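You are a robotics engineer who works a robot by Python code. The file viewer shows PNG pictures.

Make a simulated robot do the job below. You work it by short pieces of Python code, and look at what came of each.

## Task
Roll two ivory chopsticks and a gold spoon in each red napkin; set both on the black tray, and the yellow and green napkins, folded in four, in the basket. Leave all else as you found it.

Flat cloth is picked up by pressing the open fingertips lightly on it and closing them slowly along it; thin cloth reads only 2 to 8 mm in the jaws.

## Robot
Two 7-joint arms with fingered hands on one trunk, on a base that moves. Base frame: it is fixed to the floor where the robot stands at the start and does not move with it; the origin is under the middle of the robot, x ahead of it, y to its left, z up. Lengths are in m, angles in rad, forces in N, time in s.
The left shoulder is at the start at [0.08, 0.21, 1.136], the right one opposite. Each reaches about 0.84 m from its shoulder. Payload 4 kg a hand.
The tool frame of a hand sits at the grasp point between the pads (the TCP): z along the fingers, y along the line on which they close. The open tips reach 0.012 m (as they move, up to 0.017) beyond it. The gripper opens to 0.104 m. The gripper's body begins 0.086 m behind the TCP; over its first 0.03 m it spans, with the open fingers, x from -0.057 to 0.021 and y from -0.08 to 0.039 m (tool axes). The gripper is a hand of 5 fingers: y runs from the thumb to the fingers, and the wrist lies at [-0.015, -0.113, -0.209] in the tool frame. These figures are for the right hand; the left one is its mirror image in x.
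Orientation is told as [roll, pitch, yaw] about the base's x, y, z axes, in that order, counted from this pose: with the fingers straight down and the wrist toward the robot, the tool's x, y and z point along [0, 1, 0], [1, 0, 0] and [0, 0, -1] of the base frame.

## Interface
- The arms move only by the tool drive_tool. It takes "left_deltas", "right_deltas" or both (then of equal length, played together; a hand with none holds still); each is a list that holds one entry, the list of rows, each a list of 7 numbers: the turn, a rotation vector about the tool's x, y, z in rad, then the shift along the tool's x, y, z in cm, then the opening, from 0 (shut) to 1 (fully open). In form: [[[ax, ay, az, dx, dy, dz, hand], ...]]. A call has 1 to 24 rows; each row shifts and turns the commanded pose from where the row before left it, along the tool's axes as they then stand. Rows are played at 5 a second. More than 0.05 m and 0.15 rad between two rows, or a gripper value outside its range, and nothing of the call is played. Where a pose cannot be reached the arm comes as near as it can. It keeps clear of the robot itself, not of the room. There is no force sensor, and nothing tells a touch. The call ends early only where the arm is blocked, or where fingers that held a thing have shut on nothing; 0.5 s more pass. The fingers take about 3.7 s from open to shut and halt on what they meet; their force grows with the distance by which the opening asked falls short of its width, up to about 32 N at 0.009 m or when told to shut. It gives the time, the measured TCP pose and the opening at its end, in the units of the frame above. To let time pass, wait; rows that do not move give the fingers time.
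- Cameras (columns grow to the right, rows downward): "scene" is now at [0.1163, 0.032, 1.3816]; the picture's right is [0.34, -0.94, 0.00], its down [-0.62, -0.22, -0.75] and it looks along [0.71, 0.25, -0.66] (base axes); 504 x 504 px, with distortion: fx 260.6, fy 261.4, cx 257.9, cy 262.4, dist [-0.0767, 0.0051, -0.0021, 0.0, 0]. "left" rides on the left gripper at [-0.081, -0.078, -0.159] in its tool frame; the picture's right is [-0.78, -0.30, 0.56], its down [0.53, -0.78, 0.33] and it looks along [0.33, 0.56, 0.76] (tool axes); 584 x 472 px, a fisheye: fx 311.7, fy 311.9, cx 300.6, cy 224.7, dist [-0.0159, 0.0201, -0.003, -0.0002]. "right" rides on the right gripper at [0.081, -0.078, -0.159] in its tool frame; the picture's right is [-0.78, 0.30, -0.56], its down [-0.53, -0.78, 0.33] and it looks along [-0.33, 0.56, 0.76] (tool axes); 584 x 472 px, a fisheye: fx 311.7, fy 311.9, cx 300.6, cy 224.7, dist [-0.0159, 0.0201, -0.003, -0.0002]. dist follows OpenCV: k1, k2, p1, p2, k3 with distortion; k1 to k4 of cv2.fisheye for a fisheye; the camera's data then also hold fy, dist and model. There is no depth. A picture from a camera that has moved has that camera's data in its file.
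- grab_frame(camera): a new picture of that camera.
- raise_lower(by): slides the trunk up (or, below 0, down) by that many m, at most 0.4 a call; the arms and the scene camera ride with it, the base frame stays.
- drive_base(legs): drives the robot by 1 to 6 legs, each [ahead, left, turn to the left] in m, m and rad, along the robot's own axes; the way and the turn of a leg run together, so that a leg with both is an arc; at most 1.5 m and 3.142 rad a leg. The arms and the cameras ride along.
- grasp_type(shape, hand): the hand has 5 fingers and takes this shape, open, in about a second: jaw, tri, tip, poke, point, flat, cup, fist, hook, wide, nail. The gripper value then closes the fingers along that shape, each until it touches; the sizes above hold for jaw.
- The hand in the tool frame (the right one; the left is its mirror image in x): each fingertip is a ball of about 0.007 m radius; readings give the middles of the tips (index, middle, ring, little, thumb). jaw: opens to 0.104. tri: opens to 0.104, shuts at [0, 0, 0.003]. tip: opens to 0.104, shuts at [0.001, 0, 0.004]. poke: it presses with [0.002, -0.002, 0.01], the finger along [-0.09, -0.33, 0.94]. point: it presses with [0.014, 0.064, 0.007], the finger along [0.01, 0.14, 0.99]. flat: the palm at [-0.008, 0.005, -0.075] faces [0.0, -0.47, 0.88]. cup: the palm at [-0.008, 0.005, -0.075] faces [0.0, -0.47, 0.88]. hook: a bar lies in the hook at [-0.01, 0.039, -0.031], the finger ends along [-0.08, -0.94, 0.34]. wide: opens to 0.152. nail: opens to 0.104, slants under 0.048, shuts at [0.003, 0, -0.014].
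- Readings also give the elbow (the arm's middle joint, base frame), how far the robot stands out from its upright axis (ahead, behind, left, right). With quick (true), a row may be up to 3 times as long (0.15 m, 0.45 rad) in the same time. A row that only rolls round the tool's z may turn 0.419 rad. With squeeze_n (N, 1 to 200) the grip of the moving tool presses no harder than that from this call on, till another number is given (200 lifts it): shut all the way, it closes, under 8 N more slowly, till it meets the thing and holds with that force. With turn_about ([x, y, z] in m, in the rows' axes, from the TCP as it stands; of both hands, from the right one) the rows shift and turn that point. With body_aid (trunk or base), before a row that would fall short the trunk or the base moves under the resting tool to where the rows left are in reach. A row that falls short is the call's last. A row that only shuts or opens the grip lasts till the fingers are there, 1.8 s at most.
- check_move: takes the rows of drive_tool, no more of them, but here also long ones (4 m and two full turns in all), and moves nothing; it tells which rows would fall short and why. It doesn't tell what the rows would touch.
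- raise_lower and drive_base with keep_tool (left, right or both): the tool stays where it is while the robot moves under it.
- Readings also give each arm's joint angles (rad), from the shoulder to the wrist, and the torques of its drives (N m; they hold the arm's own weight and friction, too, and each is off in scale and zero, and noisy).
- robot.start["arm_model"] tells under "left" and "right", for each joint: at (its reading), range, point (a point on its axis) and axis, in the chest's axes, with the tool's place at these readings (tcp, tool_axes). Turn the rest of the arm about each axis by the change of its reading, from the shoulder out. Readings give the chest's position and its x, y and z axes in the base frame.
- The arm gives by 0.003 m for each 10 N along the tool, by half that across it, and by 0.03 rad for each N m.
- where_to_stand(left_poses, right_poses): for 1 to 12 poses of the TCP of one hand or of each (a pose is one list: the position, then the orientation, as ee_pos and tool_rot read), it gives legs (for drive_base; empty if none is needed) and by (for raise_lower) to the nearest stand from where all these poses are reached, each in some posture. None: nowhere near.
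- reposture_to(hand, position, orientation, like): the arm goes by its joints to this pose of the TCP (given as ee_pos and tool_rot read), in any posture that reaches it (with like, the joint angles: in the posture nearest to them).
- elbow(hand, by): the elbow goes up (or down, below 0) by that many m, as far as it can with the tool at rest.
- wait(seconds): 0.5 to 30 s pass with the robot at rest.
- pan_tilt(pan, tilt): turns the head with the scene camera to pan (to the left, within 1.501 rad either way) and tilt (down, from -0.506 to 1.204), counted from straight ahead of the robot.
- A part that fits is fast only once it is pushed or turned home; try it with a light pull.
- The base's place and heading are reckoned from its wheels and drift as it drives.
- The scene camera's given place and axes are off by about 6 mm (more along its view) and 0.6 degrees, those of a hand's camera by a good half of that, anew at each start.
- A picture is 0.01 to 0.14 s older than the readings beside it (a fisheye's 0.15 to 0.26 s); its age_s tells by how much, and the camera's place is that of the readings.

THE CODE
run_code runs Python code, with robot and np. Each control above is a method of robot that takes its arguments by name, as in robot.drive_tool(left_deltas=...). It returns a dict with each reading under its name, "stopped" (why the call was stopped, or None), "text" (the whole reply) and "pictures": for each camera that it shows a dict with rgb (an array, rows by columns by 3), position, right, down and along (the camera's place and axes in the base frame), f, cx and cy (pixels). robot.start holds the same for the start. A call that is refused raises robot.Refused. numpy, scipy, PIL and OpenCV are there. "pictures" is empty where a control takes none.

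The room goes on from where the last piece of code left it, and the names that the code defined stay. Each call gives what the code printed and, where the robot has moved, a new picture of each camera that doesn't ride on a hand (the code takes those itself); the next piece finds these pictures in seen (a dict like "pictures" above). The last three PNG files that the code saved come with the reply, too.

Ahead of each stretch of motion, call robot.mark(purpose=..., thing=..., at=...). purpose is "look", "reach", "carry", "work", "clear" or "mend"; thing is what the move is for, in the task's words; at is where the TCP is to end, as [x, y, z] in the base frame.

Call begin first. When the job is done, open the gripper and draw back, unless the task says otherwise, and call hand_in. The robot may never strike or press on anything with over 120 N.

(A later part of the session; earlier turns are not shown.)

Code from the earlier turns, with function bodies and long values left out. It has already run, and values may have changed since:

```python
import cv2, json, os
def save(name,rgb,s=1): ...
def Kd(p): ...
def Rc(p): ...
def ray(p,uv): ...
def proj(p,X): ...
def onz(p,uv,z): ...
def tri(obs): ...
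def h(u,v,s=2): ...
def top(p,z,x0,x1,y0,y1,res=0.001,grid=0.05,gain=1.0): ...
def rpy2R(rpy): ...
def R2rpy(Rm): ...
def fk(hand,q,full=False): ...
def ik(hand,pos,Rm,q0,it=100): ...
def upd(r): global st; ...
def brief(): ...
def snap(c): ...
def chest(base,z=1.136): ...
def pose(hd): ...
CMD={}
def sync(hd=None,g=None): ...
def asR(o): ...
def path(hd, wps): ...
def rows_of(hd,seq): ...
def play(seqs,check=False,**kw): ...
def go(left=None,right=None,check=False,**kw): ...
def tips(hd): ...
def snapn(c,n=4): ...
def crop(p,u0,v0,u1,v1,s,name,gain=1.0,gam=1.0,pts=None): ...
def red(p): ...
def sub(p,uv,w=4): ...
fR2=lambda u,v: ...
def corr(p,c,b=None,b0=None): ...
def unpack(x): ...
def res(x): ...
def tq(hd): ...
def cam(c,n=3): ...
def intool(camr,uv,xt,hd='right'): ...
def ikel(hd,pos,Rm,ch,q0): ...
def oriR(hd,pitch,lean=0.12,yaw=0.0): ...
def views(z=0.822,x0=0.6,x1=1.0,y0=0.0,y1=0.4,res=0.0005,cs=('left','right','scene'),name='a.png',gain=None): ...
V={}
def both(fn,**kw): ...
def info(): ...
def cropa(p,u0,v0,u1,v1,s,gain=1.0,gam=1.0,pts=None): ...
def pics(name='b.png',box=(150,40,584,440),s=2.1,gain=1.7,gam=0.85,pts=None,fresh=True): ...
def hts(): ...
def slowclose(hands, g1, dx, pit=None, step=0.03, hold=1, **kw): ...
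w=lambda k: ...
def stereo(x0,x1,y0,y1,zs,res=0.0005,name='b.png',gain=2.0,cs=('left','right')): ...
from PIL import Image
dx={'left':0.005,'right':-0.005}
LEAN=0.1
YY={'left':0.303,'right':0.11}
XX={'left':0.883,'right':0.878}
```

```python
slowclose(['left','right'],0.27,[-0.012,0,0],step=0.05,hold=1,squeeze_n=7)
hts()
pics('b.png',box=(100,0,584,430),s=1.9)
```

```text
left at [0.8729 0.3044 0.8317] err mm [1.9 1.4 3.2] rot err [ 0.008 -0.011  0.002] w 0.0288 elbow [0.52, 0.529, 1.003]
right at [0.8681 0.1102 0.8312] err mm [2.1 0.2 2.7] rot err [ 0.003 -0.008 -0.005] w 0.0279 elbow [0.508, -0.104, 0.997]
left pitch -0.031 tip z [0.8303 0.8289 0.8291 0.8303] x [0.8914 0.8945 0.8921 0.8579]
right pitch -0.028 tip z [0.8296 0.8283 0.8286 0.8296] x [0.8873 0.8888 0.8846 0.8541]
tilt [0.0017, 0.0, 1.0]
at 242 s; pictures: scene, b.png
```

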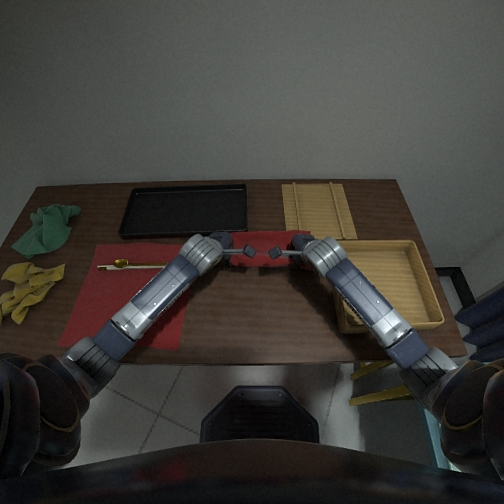

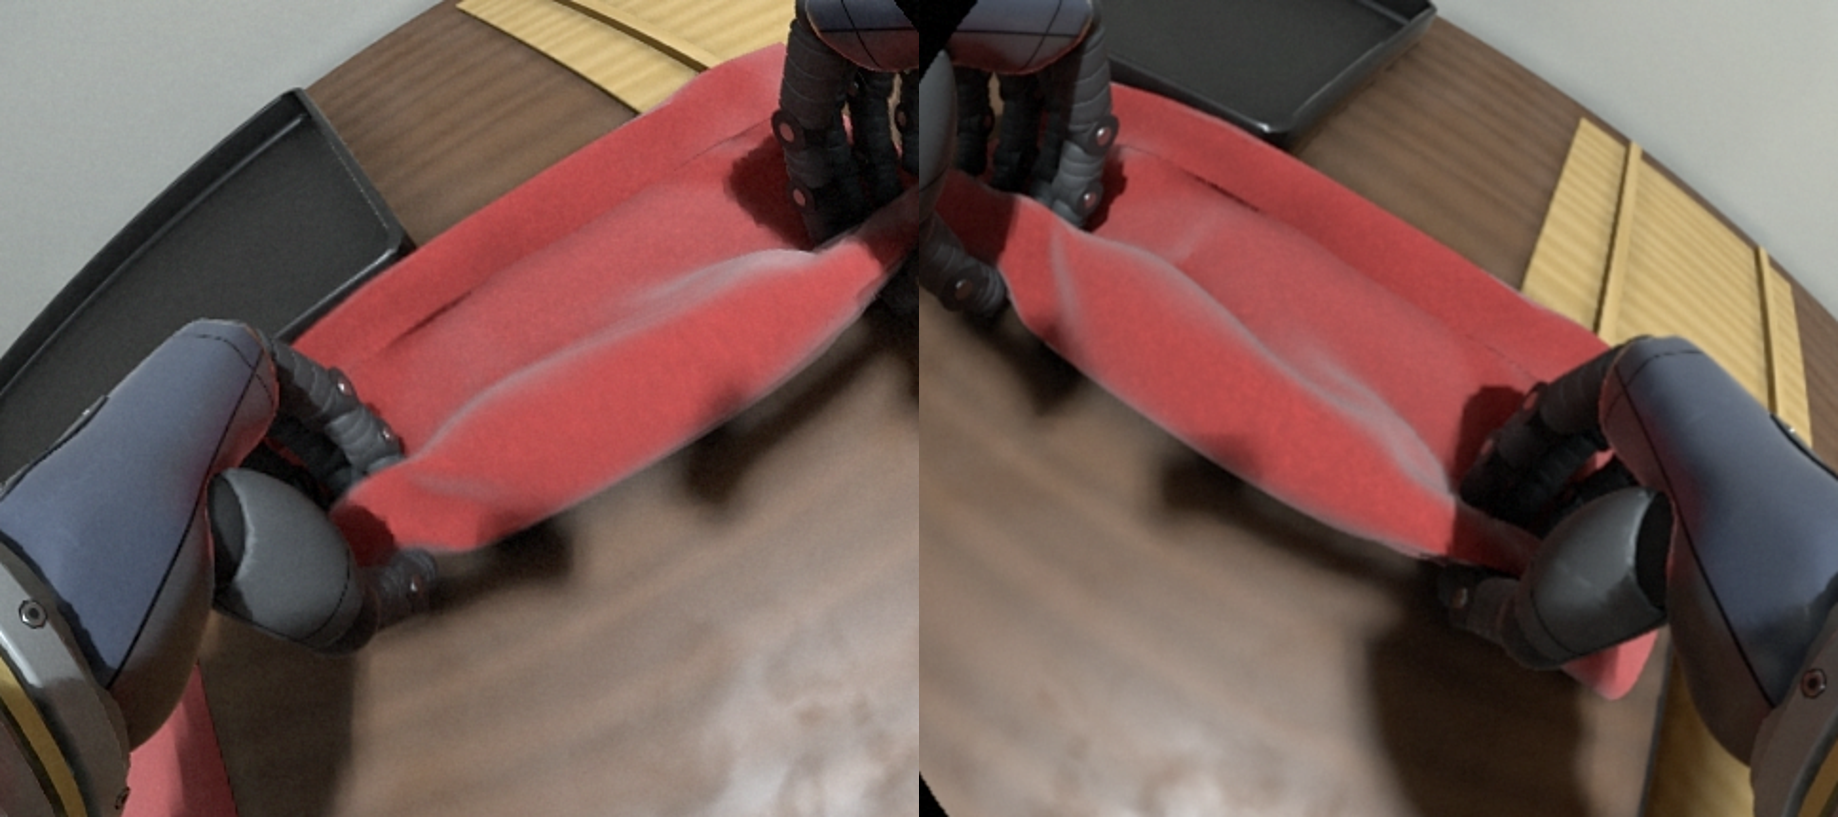

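```python
slowclose(['left','right'],0.12,[-0.002,0,0],step=0.05,hold=1,squeeze_n=7)
both(lambda k:[(None,None,0.0,1)],squeeze_n=7)
hts(); info()
pics('b.png',box=(100,0,584,430),s=1.9)
```

```text
left at [0.8712 0.3045 0.8327] err mm [2.2 1.5 4.2] rot err [-0.    -0.011 -0.004] w 0.0183 elbow [0.518, 0.529, 1.003]
right at [0.8659 0.1106 0.832 ] err mm [1.9 0.6 3.5] rot err [ 0.005 -0.008 -0.003] w 0.0171 elbow [0.506, -0.103, 0.996]
left at [0.8708 0.3044 0.8325] err mm [1.8 1.4 4. ] rot err [ 0.001 -0.01  -0.002] w 0.0183 elbow [0.518, 0.529, 1.003]
right at [0.8657 0.1105 0.8321] err mm [1.7 0.5 3.6] rot err [ 0.005 -0.008 -0.003] w 0.0168 elbow [0.506, -0.103, 0.996]
left pitch -0.03 tip z [0.8301 0.8285 0.8289 0.8298] x [0.8847 0.8864 0.8857 0.8552]
right pitch -0.028 tip z [0.83   0.8284 0.8286 0.83  ] x [0.879  0.8809 0.8787 0.8534]
tilt [0.0014, 0.0, 1.0]
left tq [-0.46  6.03  1.57  2.25  0.45 -0.37  0.12] tips [[13.8, 3.4], [15.5, 3.4], [14.7, 1.3], [-15.7, 2.2]]
right tq [ 0.04  4.45  0.02  3.18 -0.05 -0.06  0.23] tips [[13.2, 3.1], [15.1, 2.9], [13.0, 1.0], [-12.4, 1.8]]
tilt [0.0014, 0.0, 1.0] t 244.0
at 244 s; pictures: scene, b.png
```

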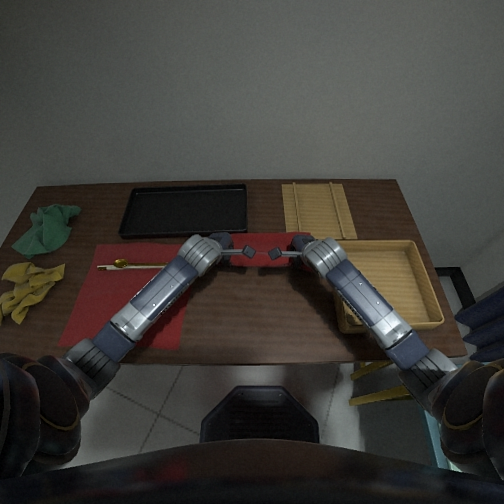

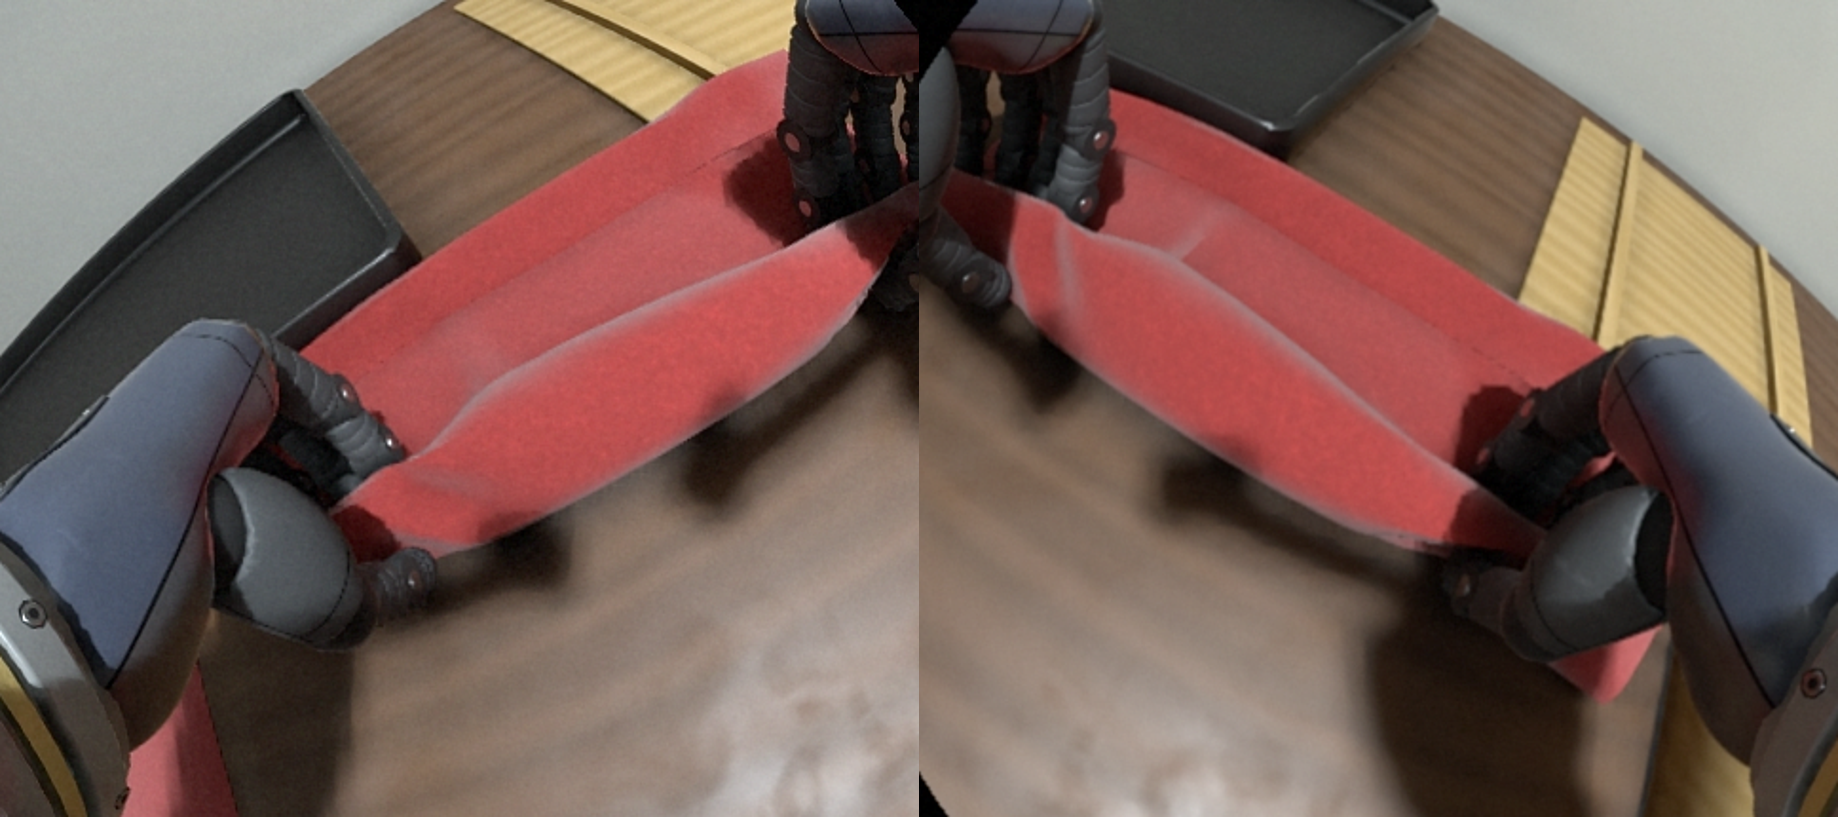

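```python
robot.mark(purpose='work',thing='red napkin (right one): lift the bundle to bring the sheet under it',at=[0.80,0.207,0.87])
both(lambda k:[([0.862,YY[k],0.845],None,None,3),([0.82,YY[k],0.872],oriR(k,-0.02,LEAN),None,5)],squeeze_n=7)
hts(); info()
pics('b.png',box=(100,0,584,430),s=1.9)
V['scene']=cam('scene'); crop(V['scene'],190,210,340,310,7,'c.png',gain=2.2)
```

```text
left at [0.8206 0.304  0.872 ] err mm [0.6 1.  0. ] rot err [-0.001 -0.003  0.002] w 0.0081 elbow [0.48, 0.526, 0.991]
right at [0.8211 0.1108 0.8725] err mm [1.1 0.8 0.5] rot err [ 0.005 -0.001 -0.005] w 0.0159 elbow [0.471, -0.096, 0.986]
left pitch -0.023 tip z [0.8697 0.8677 0.8695 0.8715] x [0.8307 0.8286 0.834  0.8148]
right pitch -0.021 tip z [0.8694 0.8685 0.8698 0.8705] x [0.8351 0.8355 0.8322 0.8087]
tilt [0.0021, 0.0, 1.0]
left tq [-0.54  6.09  2.98  4.75 -0.16  0.58  0.12] tips [[10.0, 3.1], [7.9, 3.4], [13.4, 0.0], [-5.8, 0.4]]
right tq [-0.47  4.44  0.83  5.4  -0.4   0.88  0.23] tips [[13.9, 4.1], [14.4, 3.2], [11.2, 0.0], [-12.4, 1.8]]
tilt [0.0021, 0.0, 1.0] t 246.1
at 246 s; pictures: scene, b.png, c.png
```

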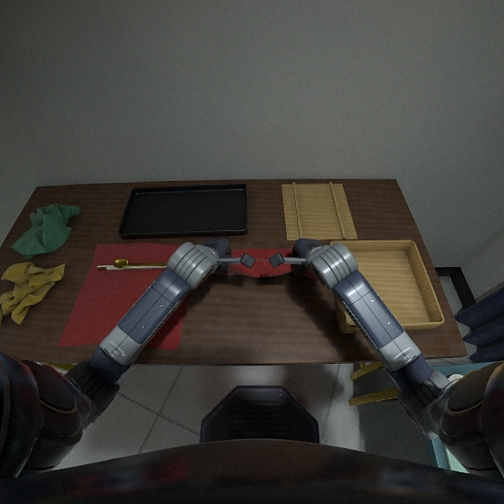

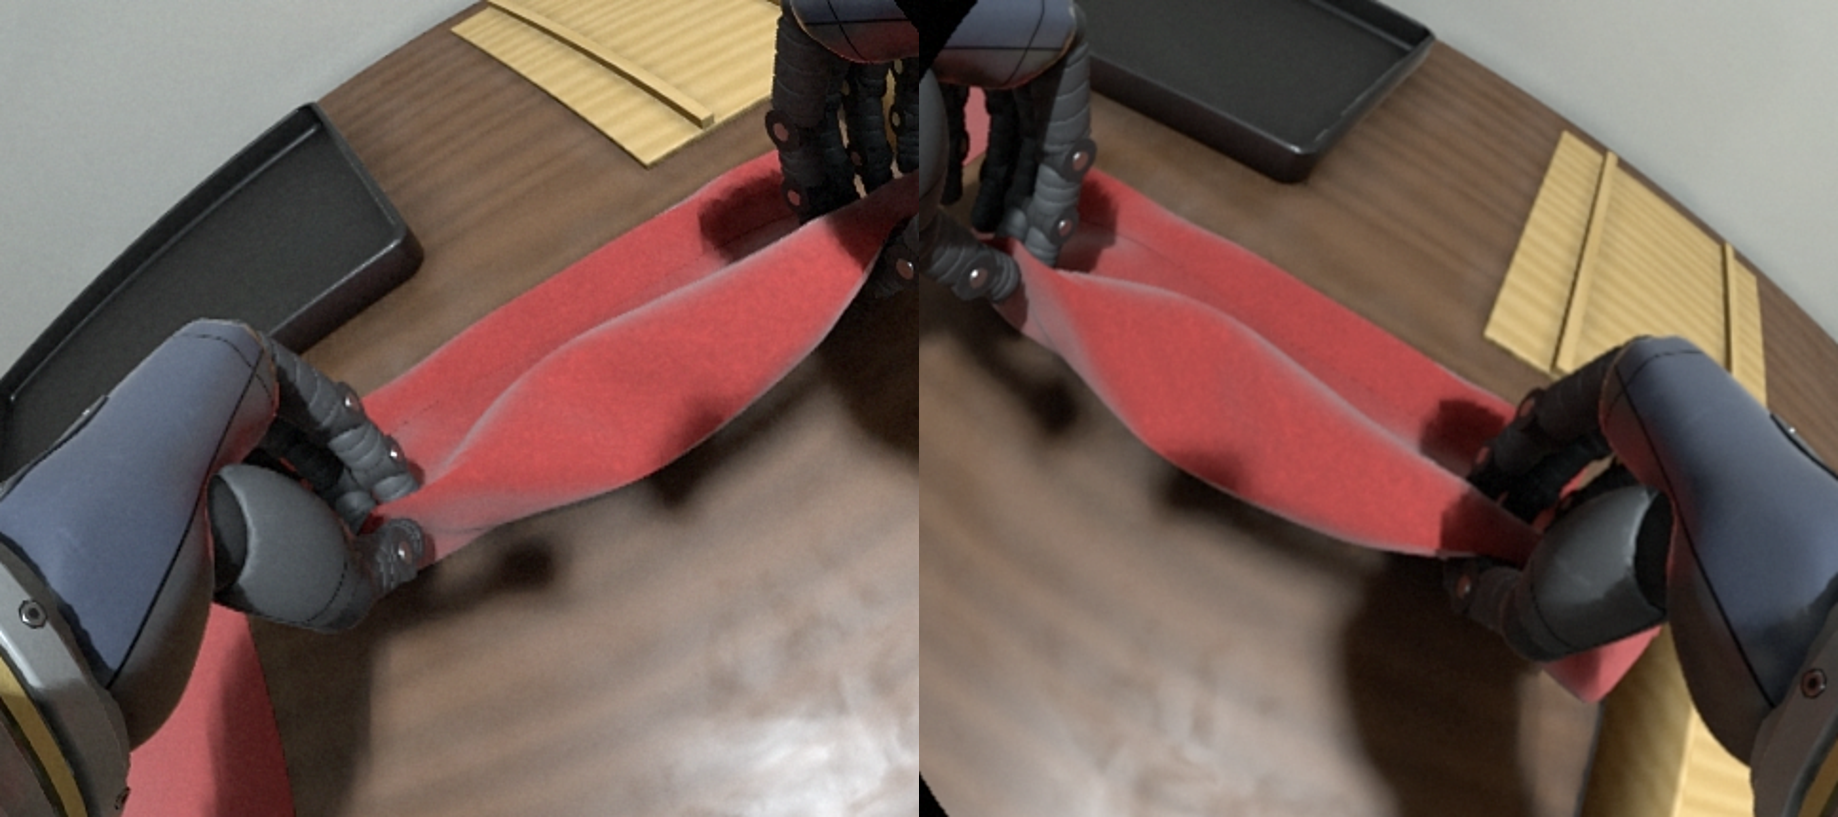

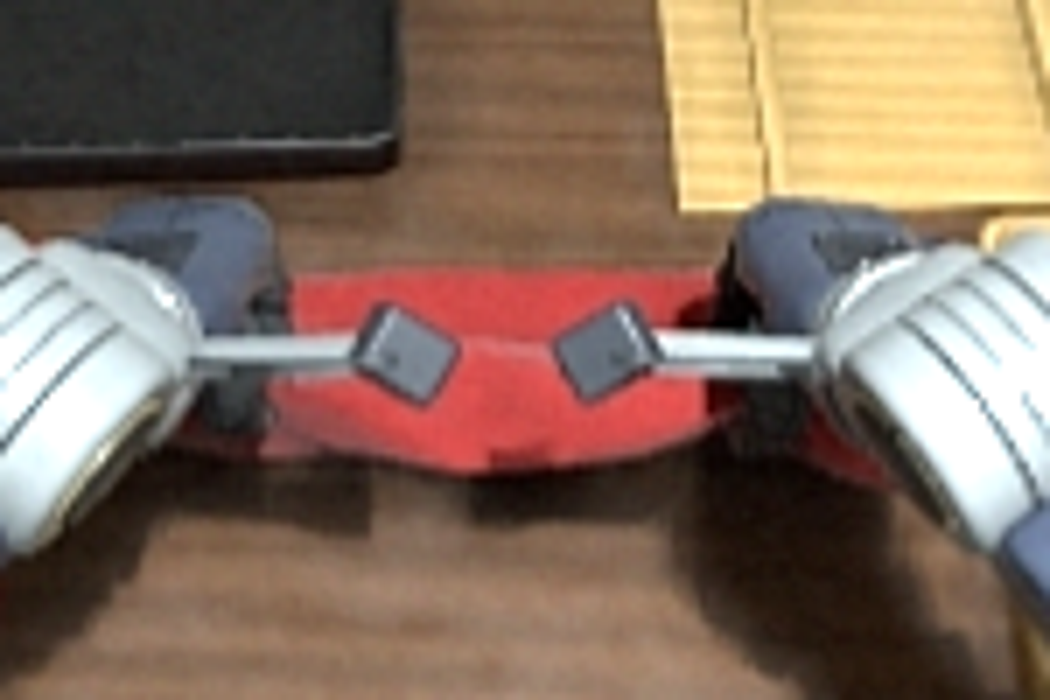

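```python
a=cropa(V['right'],0,80,160,240,5.5,2.4,0.75,None)
b=cropa(V['left'],250,200,410,360,5.5,2.4,0.75,None)
Image.fromarray(np.hstack([b,a])).save('b.png')
stereo(0.76,0.92,0.03,0.40,[0.822,0.84,0.86],0.0006,'a.png',2.2,cs=('left','right','scene'))
```

```text
at 246 s; pictures: b.png, a.png
```

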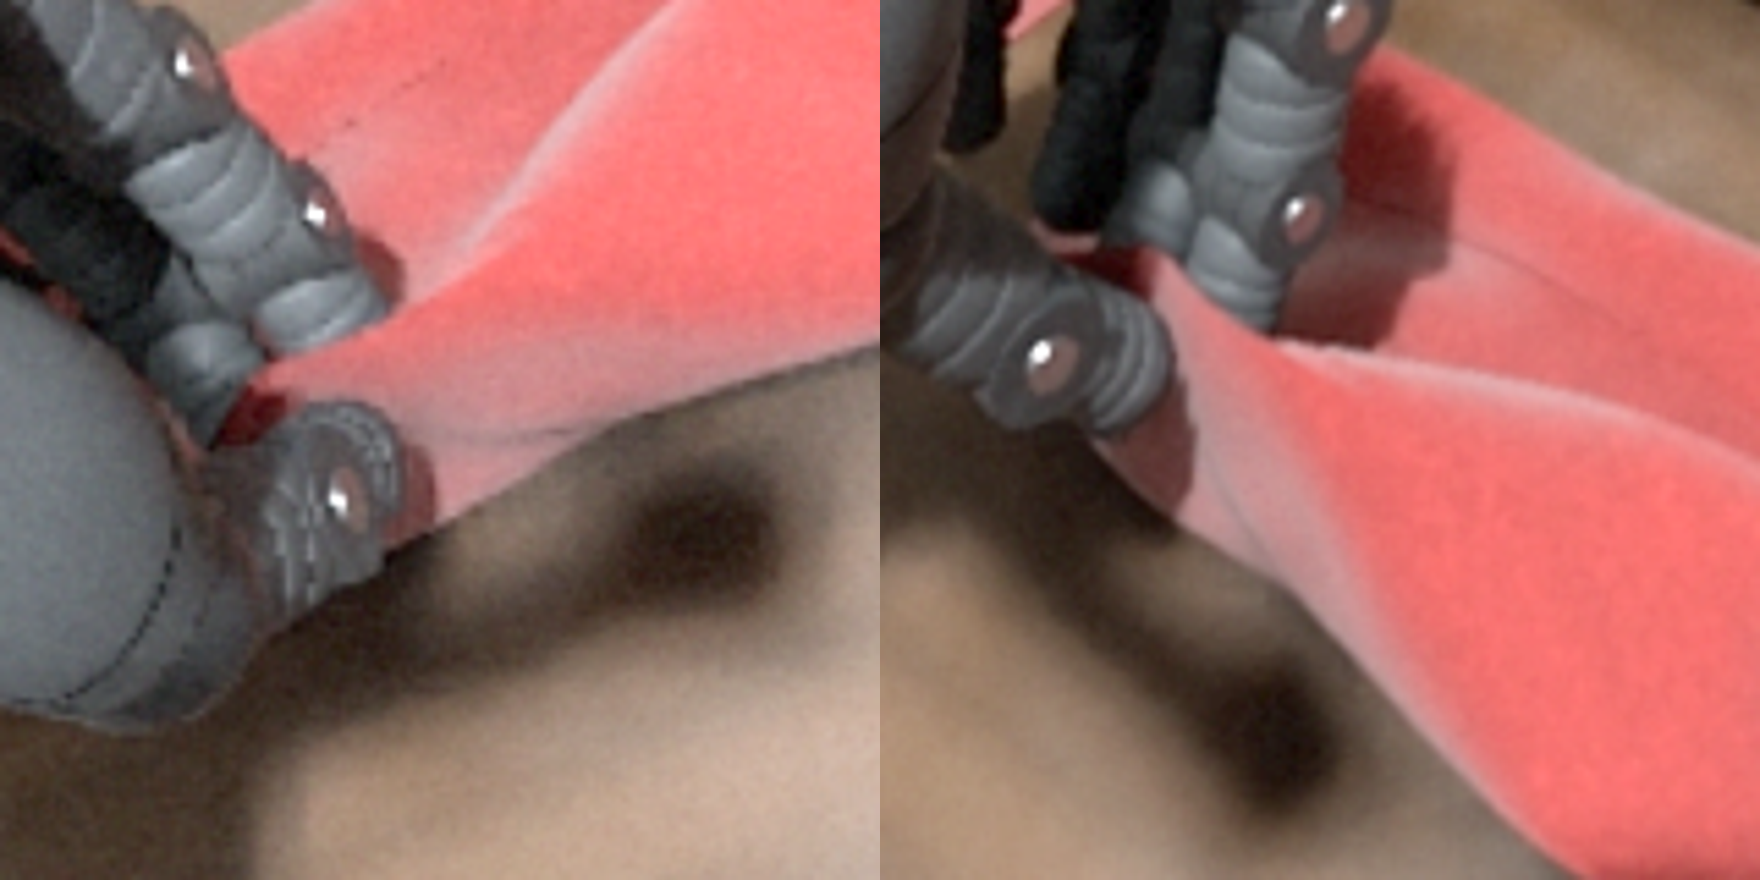

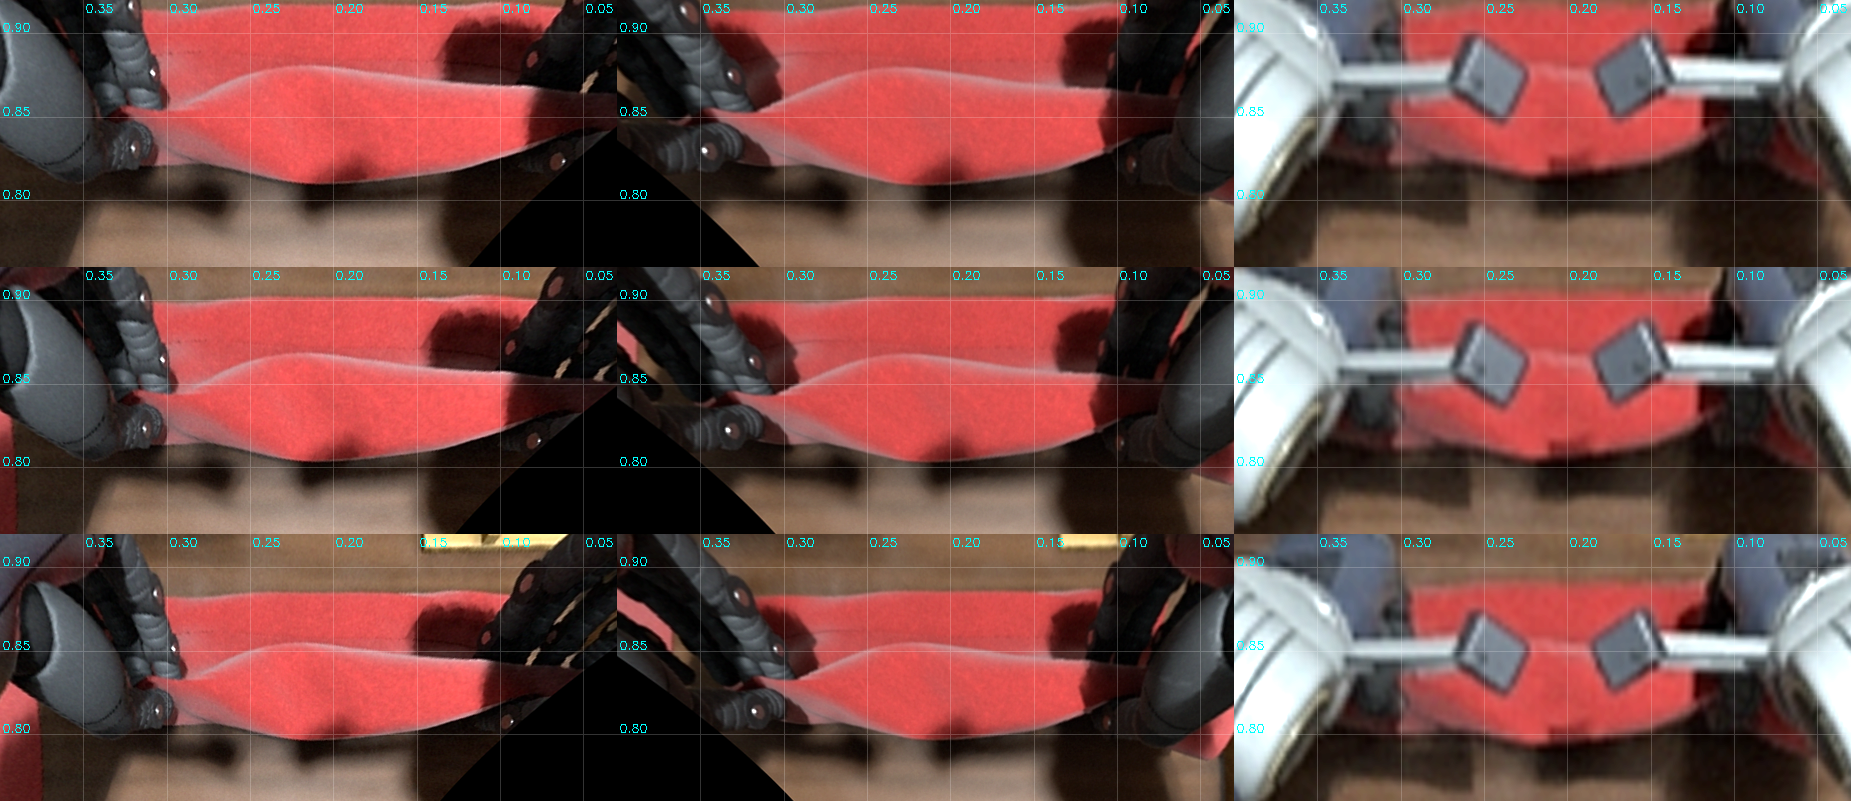

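```python
robot.mark(purpose='work',thing='red napkin (right one): turn the bundle on',at=[0.805,0.207,0.882])
wp=lambda k:[([0.805,YY[k],0.882],oriR(k,-0.6,LEAN),None,8)]
both(wp,check=True)
both(wp,squeeze_n=7)
hts(); info()
pics('b.png',box=(100,0,584,430),s=1.9)
V['scene']=cam('scene'); crop(V['scene'],190,210,340,310,7,'c.png',gain=2.2)
```

```text
every row is in reach
left fingertips at the last pose, as now bent (base frame): [[0.814, 0.298, 0.885], [0.814, 0.314, 0.883], [0.818, 0.332, 0.887], [0.807, 0.348, 0.892], [0.802, 0.304, 0.878]]
right fingertips at the last pose, as now bent (base frame): [[0.82, 0.117, 0.888], [0.82, 0.1, 0.887], [0.817, 0.083, 0.886], [0.812, 0.067, 0.896], [0.797, 0.112, 0.874]]
left at [0.8049 0.3038 0.8822] err mm [-0.1  0.8  0.2] rot err [-0.001 -0.004  0.001] w 0.0078 elbow [0.419, 0.584, 1.015]
right at [0.8055 0.1112 0.8823] err mm [0.5 1.2 0.3] rot err [0.005 0.001 0.001] w 0.0156 elbow [0.415, -0.165, 1.016]
left pitch -0.604 tip z [0.8858 0.8831 0.8875 0.8786] x [0.8146 0.813  0.8175 0.8003]
right pitch -0.599 tip z [0.8874 0.8868 0.8857 0.8739] x [0.8178 0.8198 0.8169 0.7962]
tilt [0.0015, -0.0001, 1.0]
left tq [-0.1   1.95  2.9   5.24 -0.74  0.06  0.08] tips [[10.0, 3.1], [7.2, 2.8], [13.4, 0.0], [-5.8, 0.4]]
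right tq [ 0.08  1.25  1.22  5.67 -0.99  0.19  0.2 ] tips [[13.0, 3.3], [14.4, 3.2], [11.4, 0.6], [-12.4, 1.8]]
tilt [0.0015, -0.0001, 1.0] t 248.2
at 249 s; pictures: scene, b.png, c.png
```

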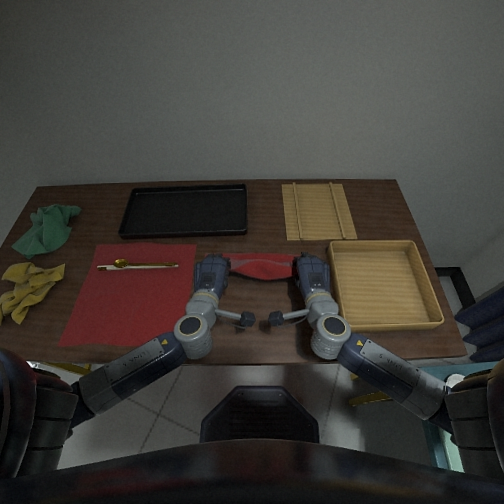

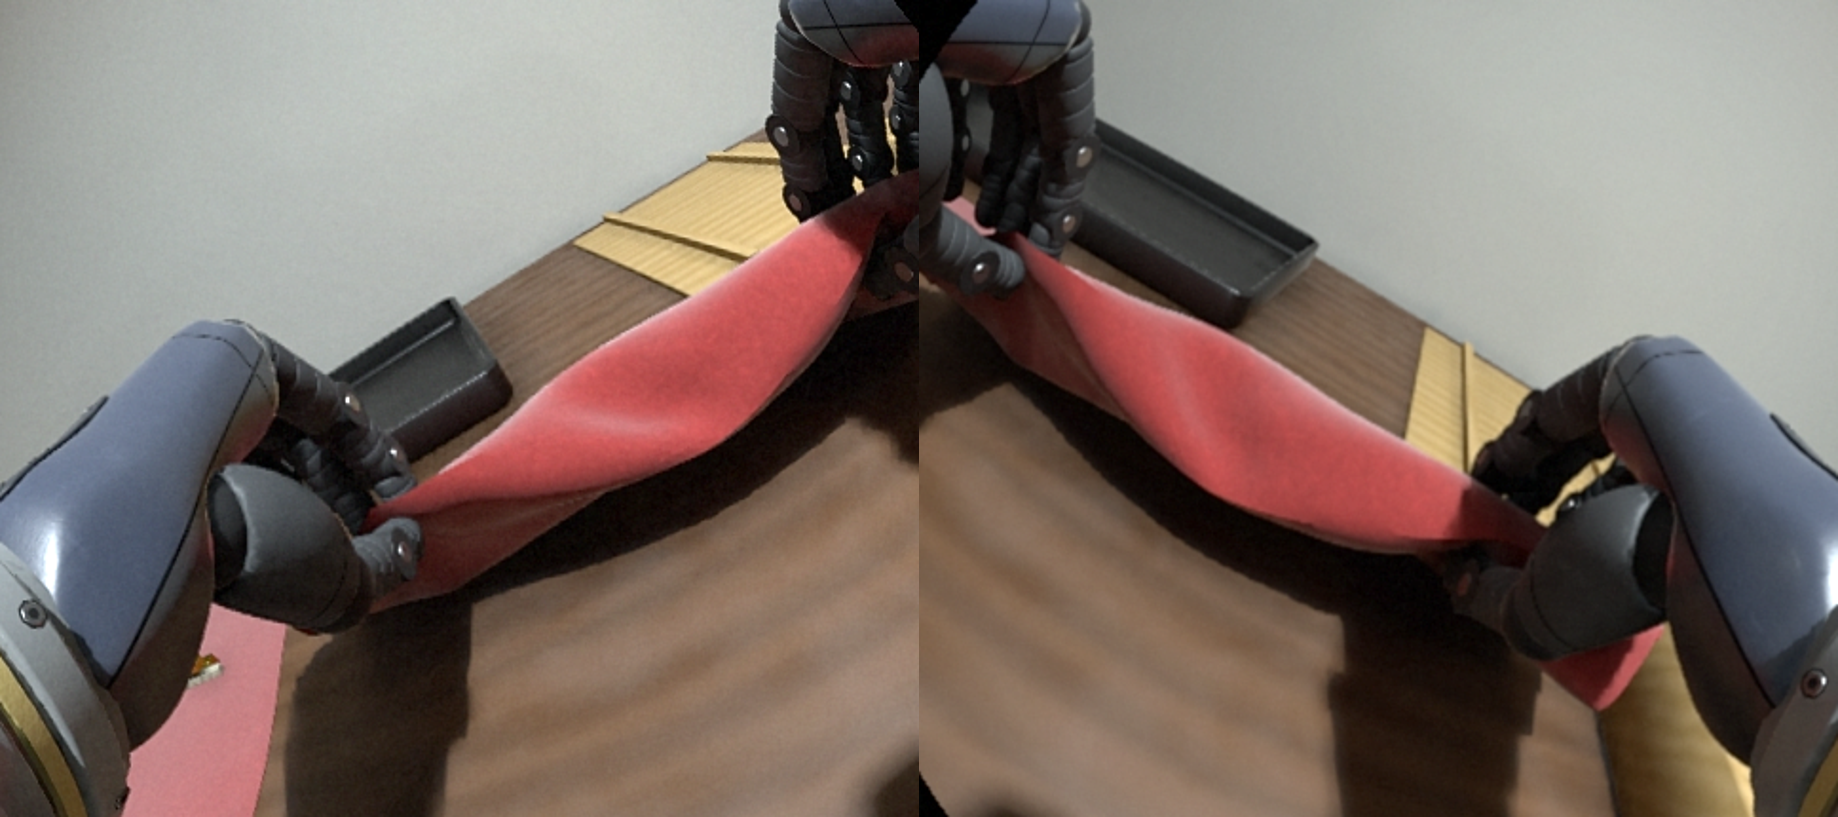

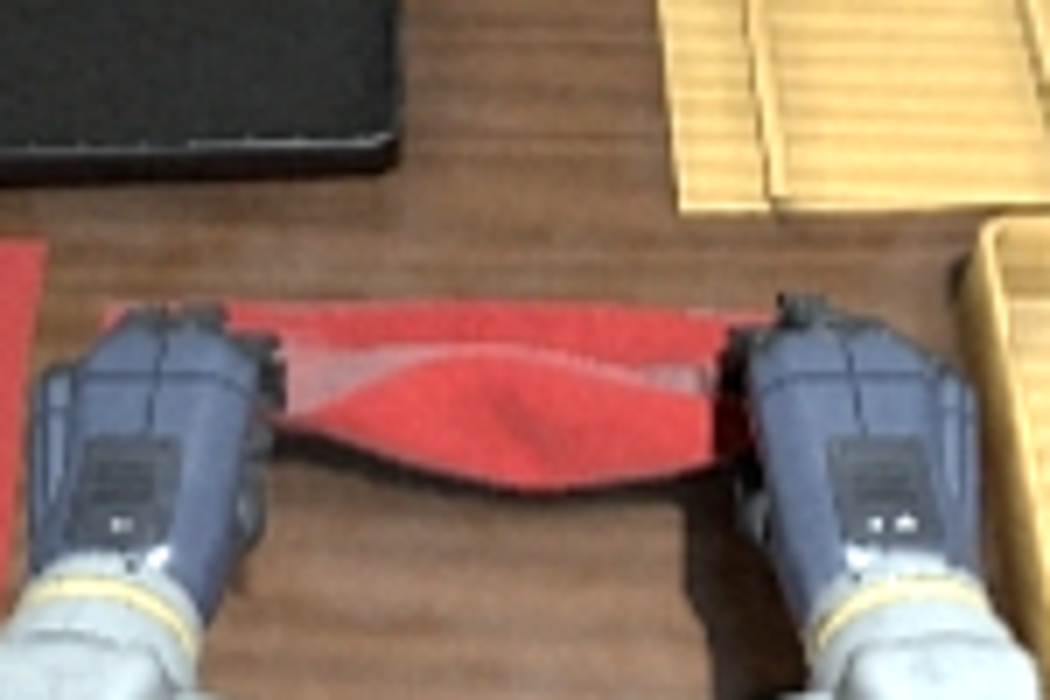

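```python
V['left']=cam('left',6);V['right']=cam('right',6)
b=cropa(V['left'],270,120,584,350,2.9,4.5,0.7,None)
a=cropa(V['right'],0,120,314,350,2.9,4.5,0.7,None)
Image.fromarray(np.hstack([b,a])).save('b.png')
print(V['left']['position'],V['right']['position'])
```

```text
[0.6411 0.2378 0.9735] [0.6432 0.1765 0.978 ]
at 249 s; pictures: b.png
```

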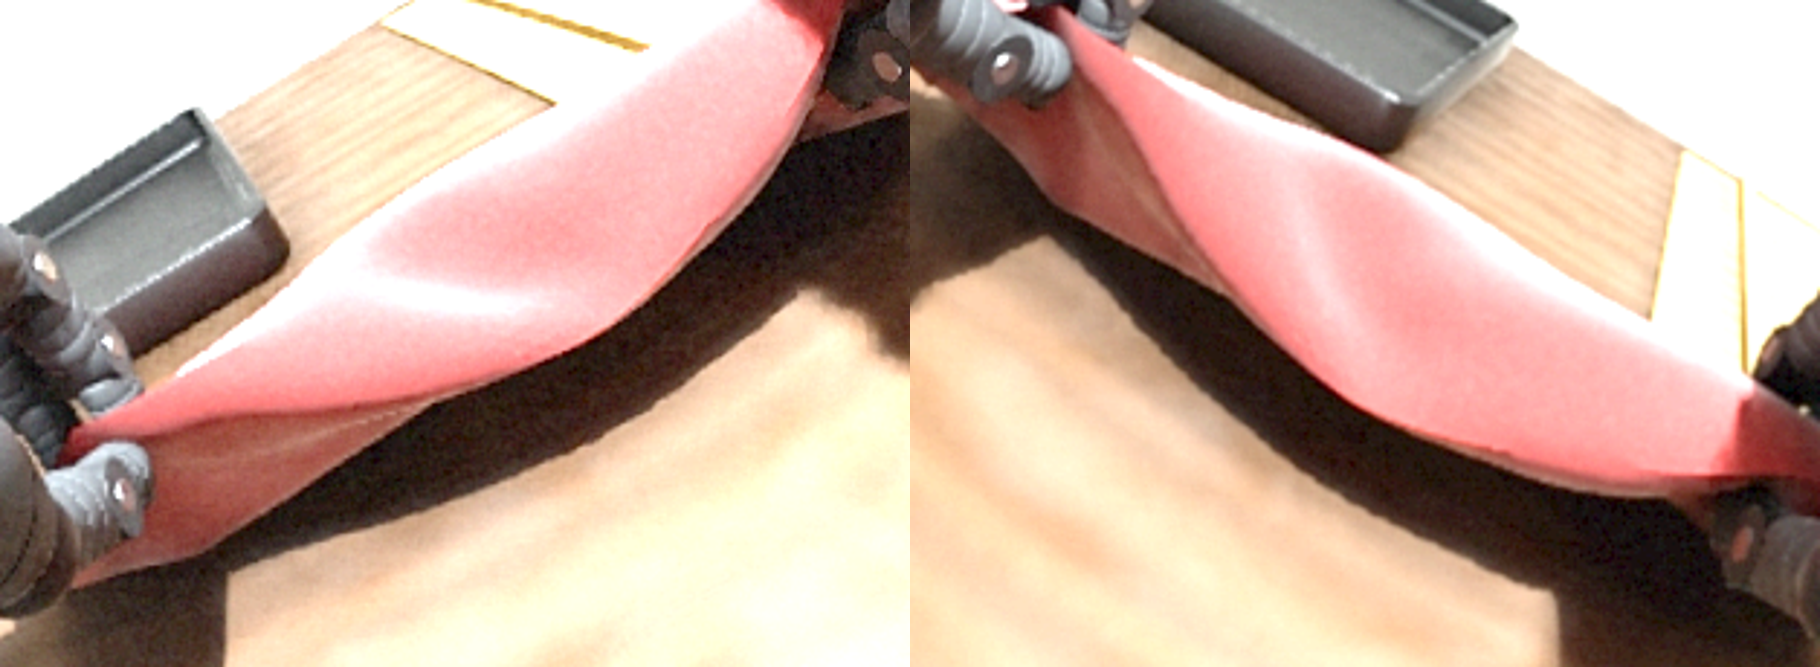

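```python
def front(p,x,y0,y1,z0,z1,res=0.0005,gain=2.5):
    zs=np.arange(z1,z0,-res); ys=np.arange(y1,y0,-res)
    Y,Z=np.meshgrid(ys,zs); uv=proj(p,np.c_[np.full(Y.size,x),Y.ravel(),Z.ravel()]).astype(np.float32)
    im=cv2.remap(p['rgb'],uv[:,0].reshape(Y.shape),uv[:,1].reshape(Y.shape),cv2.INTER_CUBIC)
    im=(np.clip(im.astype(float)*gain/255,0,1)**0.8*255).astype(np.uint8).copy()
    for z in np.arange(np.ceil(z0/0.02)*0.02,z1,0.02):
        r=int(round((z1-z)/res)); cv2.line(im,(0,r),(im.shape[1],r),(200,200,200),1); cv2.putText(im,'%.2f'%z,(2,r-2),0,0.4,(0,255,255),1)
    for y in np.arange(np.ceil(y0/0.05)*0.05,y1,0.05):
        c=int(round((y1-y)/res)); cv2.line(im,(c,0),(c,im.shape[0]),(200,200,200),1); cv2.putText(im,'%.2f'%y,(c+2,12),0,0.4,(0,255,255),1)
    return im
Image.fromarray(np.vstack([np.hstack([front(V[c],x,0.02,0.38,0.80,0.92) for c in ['left','right']]) for x in [0.80,0.815,0.83]])).save('a.png')
```

```text
at 249 s; pictures: a.png
```

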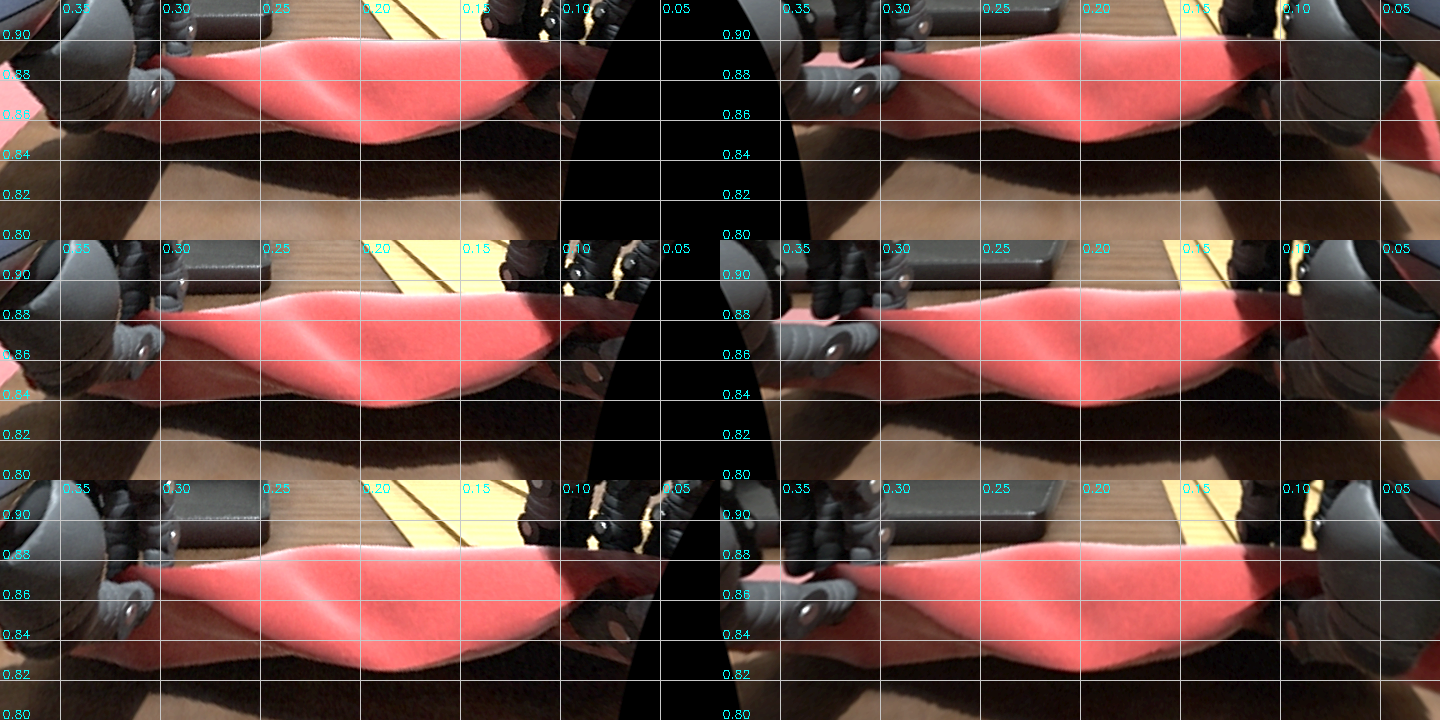

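```python
robot.mark(purpose='work',thing='red napkin (right one): lift the bundle',at=[0.80,0.207,0.905])
wp=lambda k:[([0.80,YY[k],0.905],oriR(k,-0.8,LEAN),None,5)]
both(wp,squeeze_n=7)
V['left']=cam('left',6);V['right']=cam('right',6)
b=cropa(V['left'],250,120,584,400,2.7,3.5,0.7,None)
a=cropa(V['right'],0,120,334,400,2.7,3.5,0.7,None)
Image.fromarray(np.hstack([b,a])).save('b.png')
Image.fromarray(np.vstack([np.hstack([front(V[c],x,0.02,0.38,0.80,0.93,gain=3.2) for c in ['left','right']]) for x in [0.80,0.815,0.83]])).save('a.png')
```

```text
STOPPED stopped in row 5 (right hand): the held thing left the tool; the commanded pose is now the measured one
clock: 250.3
left_ee_pos: [0.7999, 0.3037, 0.9048]
left_tool_rot: [-0.099, -0.803, 0.0]
left_width: 0.0078
left_shape: jaw
left_fingertips: [[-0.0058, 0.01, 0.0031], [0.0111, 0.0072, 0.0028], [0.0278, 0.0134, 0.0], [0.0425, 0.0073, -0.0119], [-0.0004, -0.0058, 0.0004]]
left_joint angles: [1.464, 0.583, -2.527, 1.796, -1.271, -0.965, 1.869]
left_joint torques: [-0.09, 2.82, 3.0, 5.39, -0.92, -0.37, 0.09]
left_elbow: [0.431, 0.599, 1.025]
right_ee_pos: [0.8012, 0.1102, 0.9052]
right_tool_rot: [0.099, -0.804, 0.002]
right_width: 0.0
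right_shape: jaw
right_fingertips: [[0.0064, 0.0074, 0.005], [-0
at 250 s; pictures: scene, b.png, a.png
```

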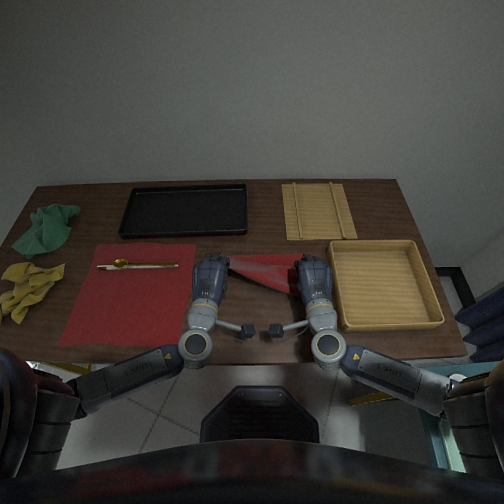

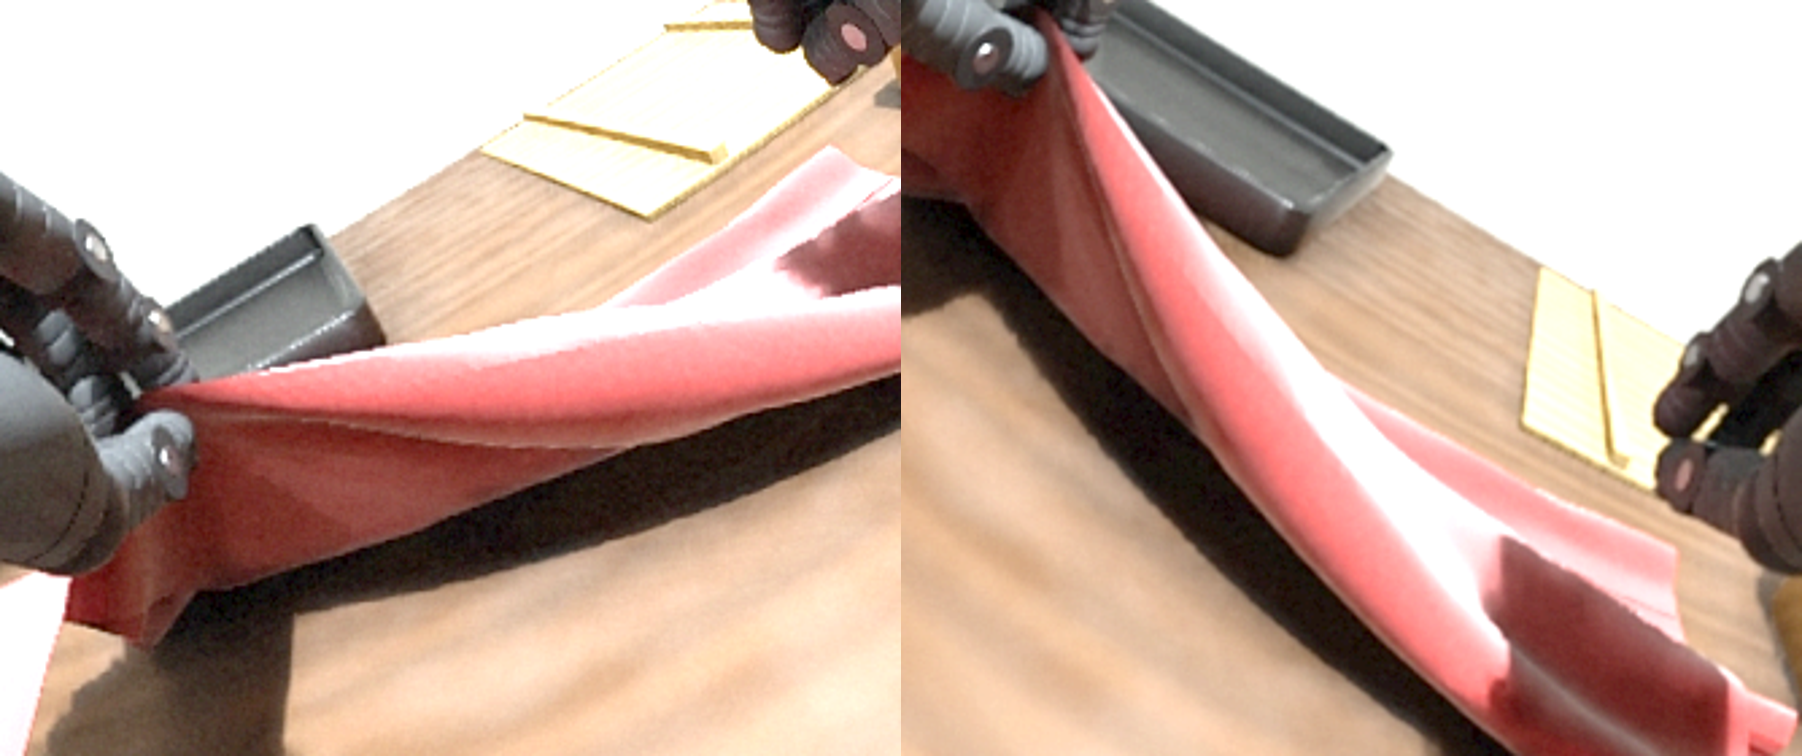

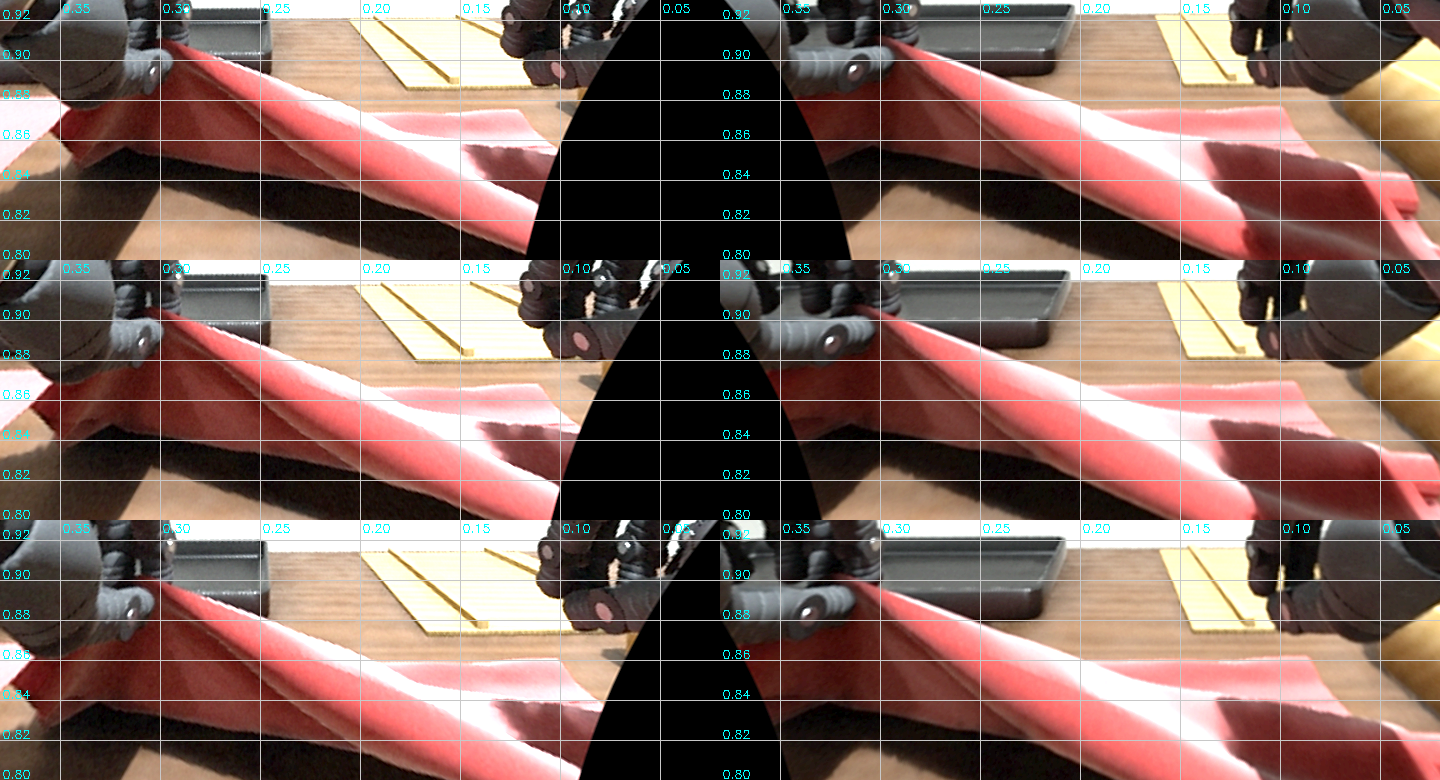

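```python
robot.mark(purpose='mend',thing='red napkin (right one): lay the bundle down again',at=[0.765,0.303,0.845])
CMD['left'][2]=0.0; CMD['right'][2]=0.0
go(left=[([0.78,0.303,0.875],oriR('left',-0.6,LEAN),None,3),([0.765,0.303,0.845],oriR('left',-0.4,LEAN),None,4)],
   right=[([0.80,0.108,0.905],oriR('right',-0.4,LEAN),0.3,7)],squeeze_n=7)
go(left=[(None,None,0.3,1)],squeeze_n=7)
robot.mark(purpose='mend',thing='red napkin (right one): far hem of the top sheet',at=[0.83,0.21,0.90])
go(left=[([0.763,0.305,0.875],oriR('left',-0.35,LEAN),0.4,2),([0.83,0.315,0.905],oriR('left',-0.02,LEAN),0.48,5)],
   right=[([0.83,0.105,0.905],oriR('right',-0.02,LEAN),0.48,7)],squeeze_n=7)
pics('b.png',box=(100,0,584,430),s=1.9)
views(0.825,0.70,0.98,0.0,0.42,0.0007,name='a.png')
```

```text
left at [0.7654 0.303  0.8449] err mm [ 0.4  0.  -0.1] rot err [-0.003 -0.003  0.003] w 0.0078 elbow [0.446, 0.606, 1.03]
right at [0.7996 0.1081 0.9049] err mm [-0.4  0.1 -0.1] rot err [-0.001  0.002  0.003] w 0.0282 elbow [0.454, -0.182, 1.029]
left at [0.7654 0.3031 0.845 ] err mm [0.4 0.1 0. ] rot err [-0.003 -0.003  0.003] w 0.03 elbow [0.446, 0.606, 1.03]
left at [0.8295 0.3145 0.9052] err mm [-0.5 -0.5  0.2] rot err [-0.003  0.003  0.002] w 0.048 elbow [0.533, 0.583, 1.038]
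right at [0.8299 0.1055 0.9056] err mm [-0.1  0.5  0.6] rot err [ 0.001 -0.001  0.002] w 0.0483 elbow [0.534, -0.164, 1.039]
at 255 s; pictures: scene, b.png, a.png
```

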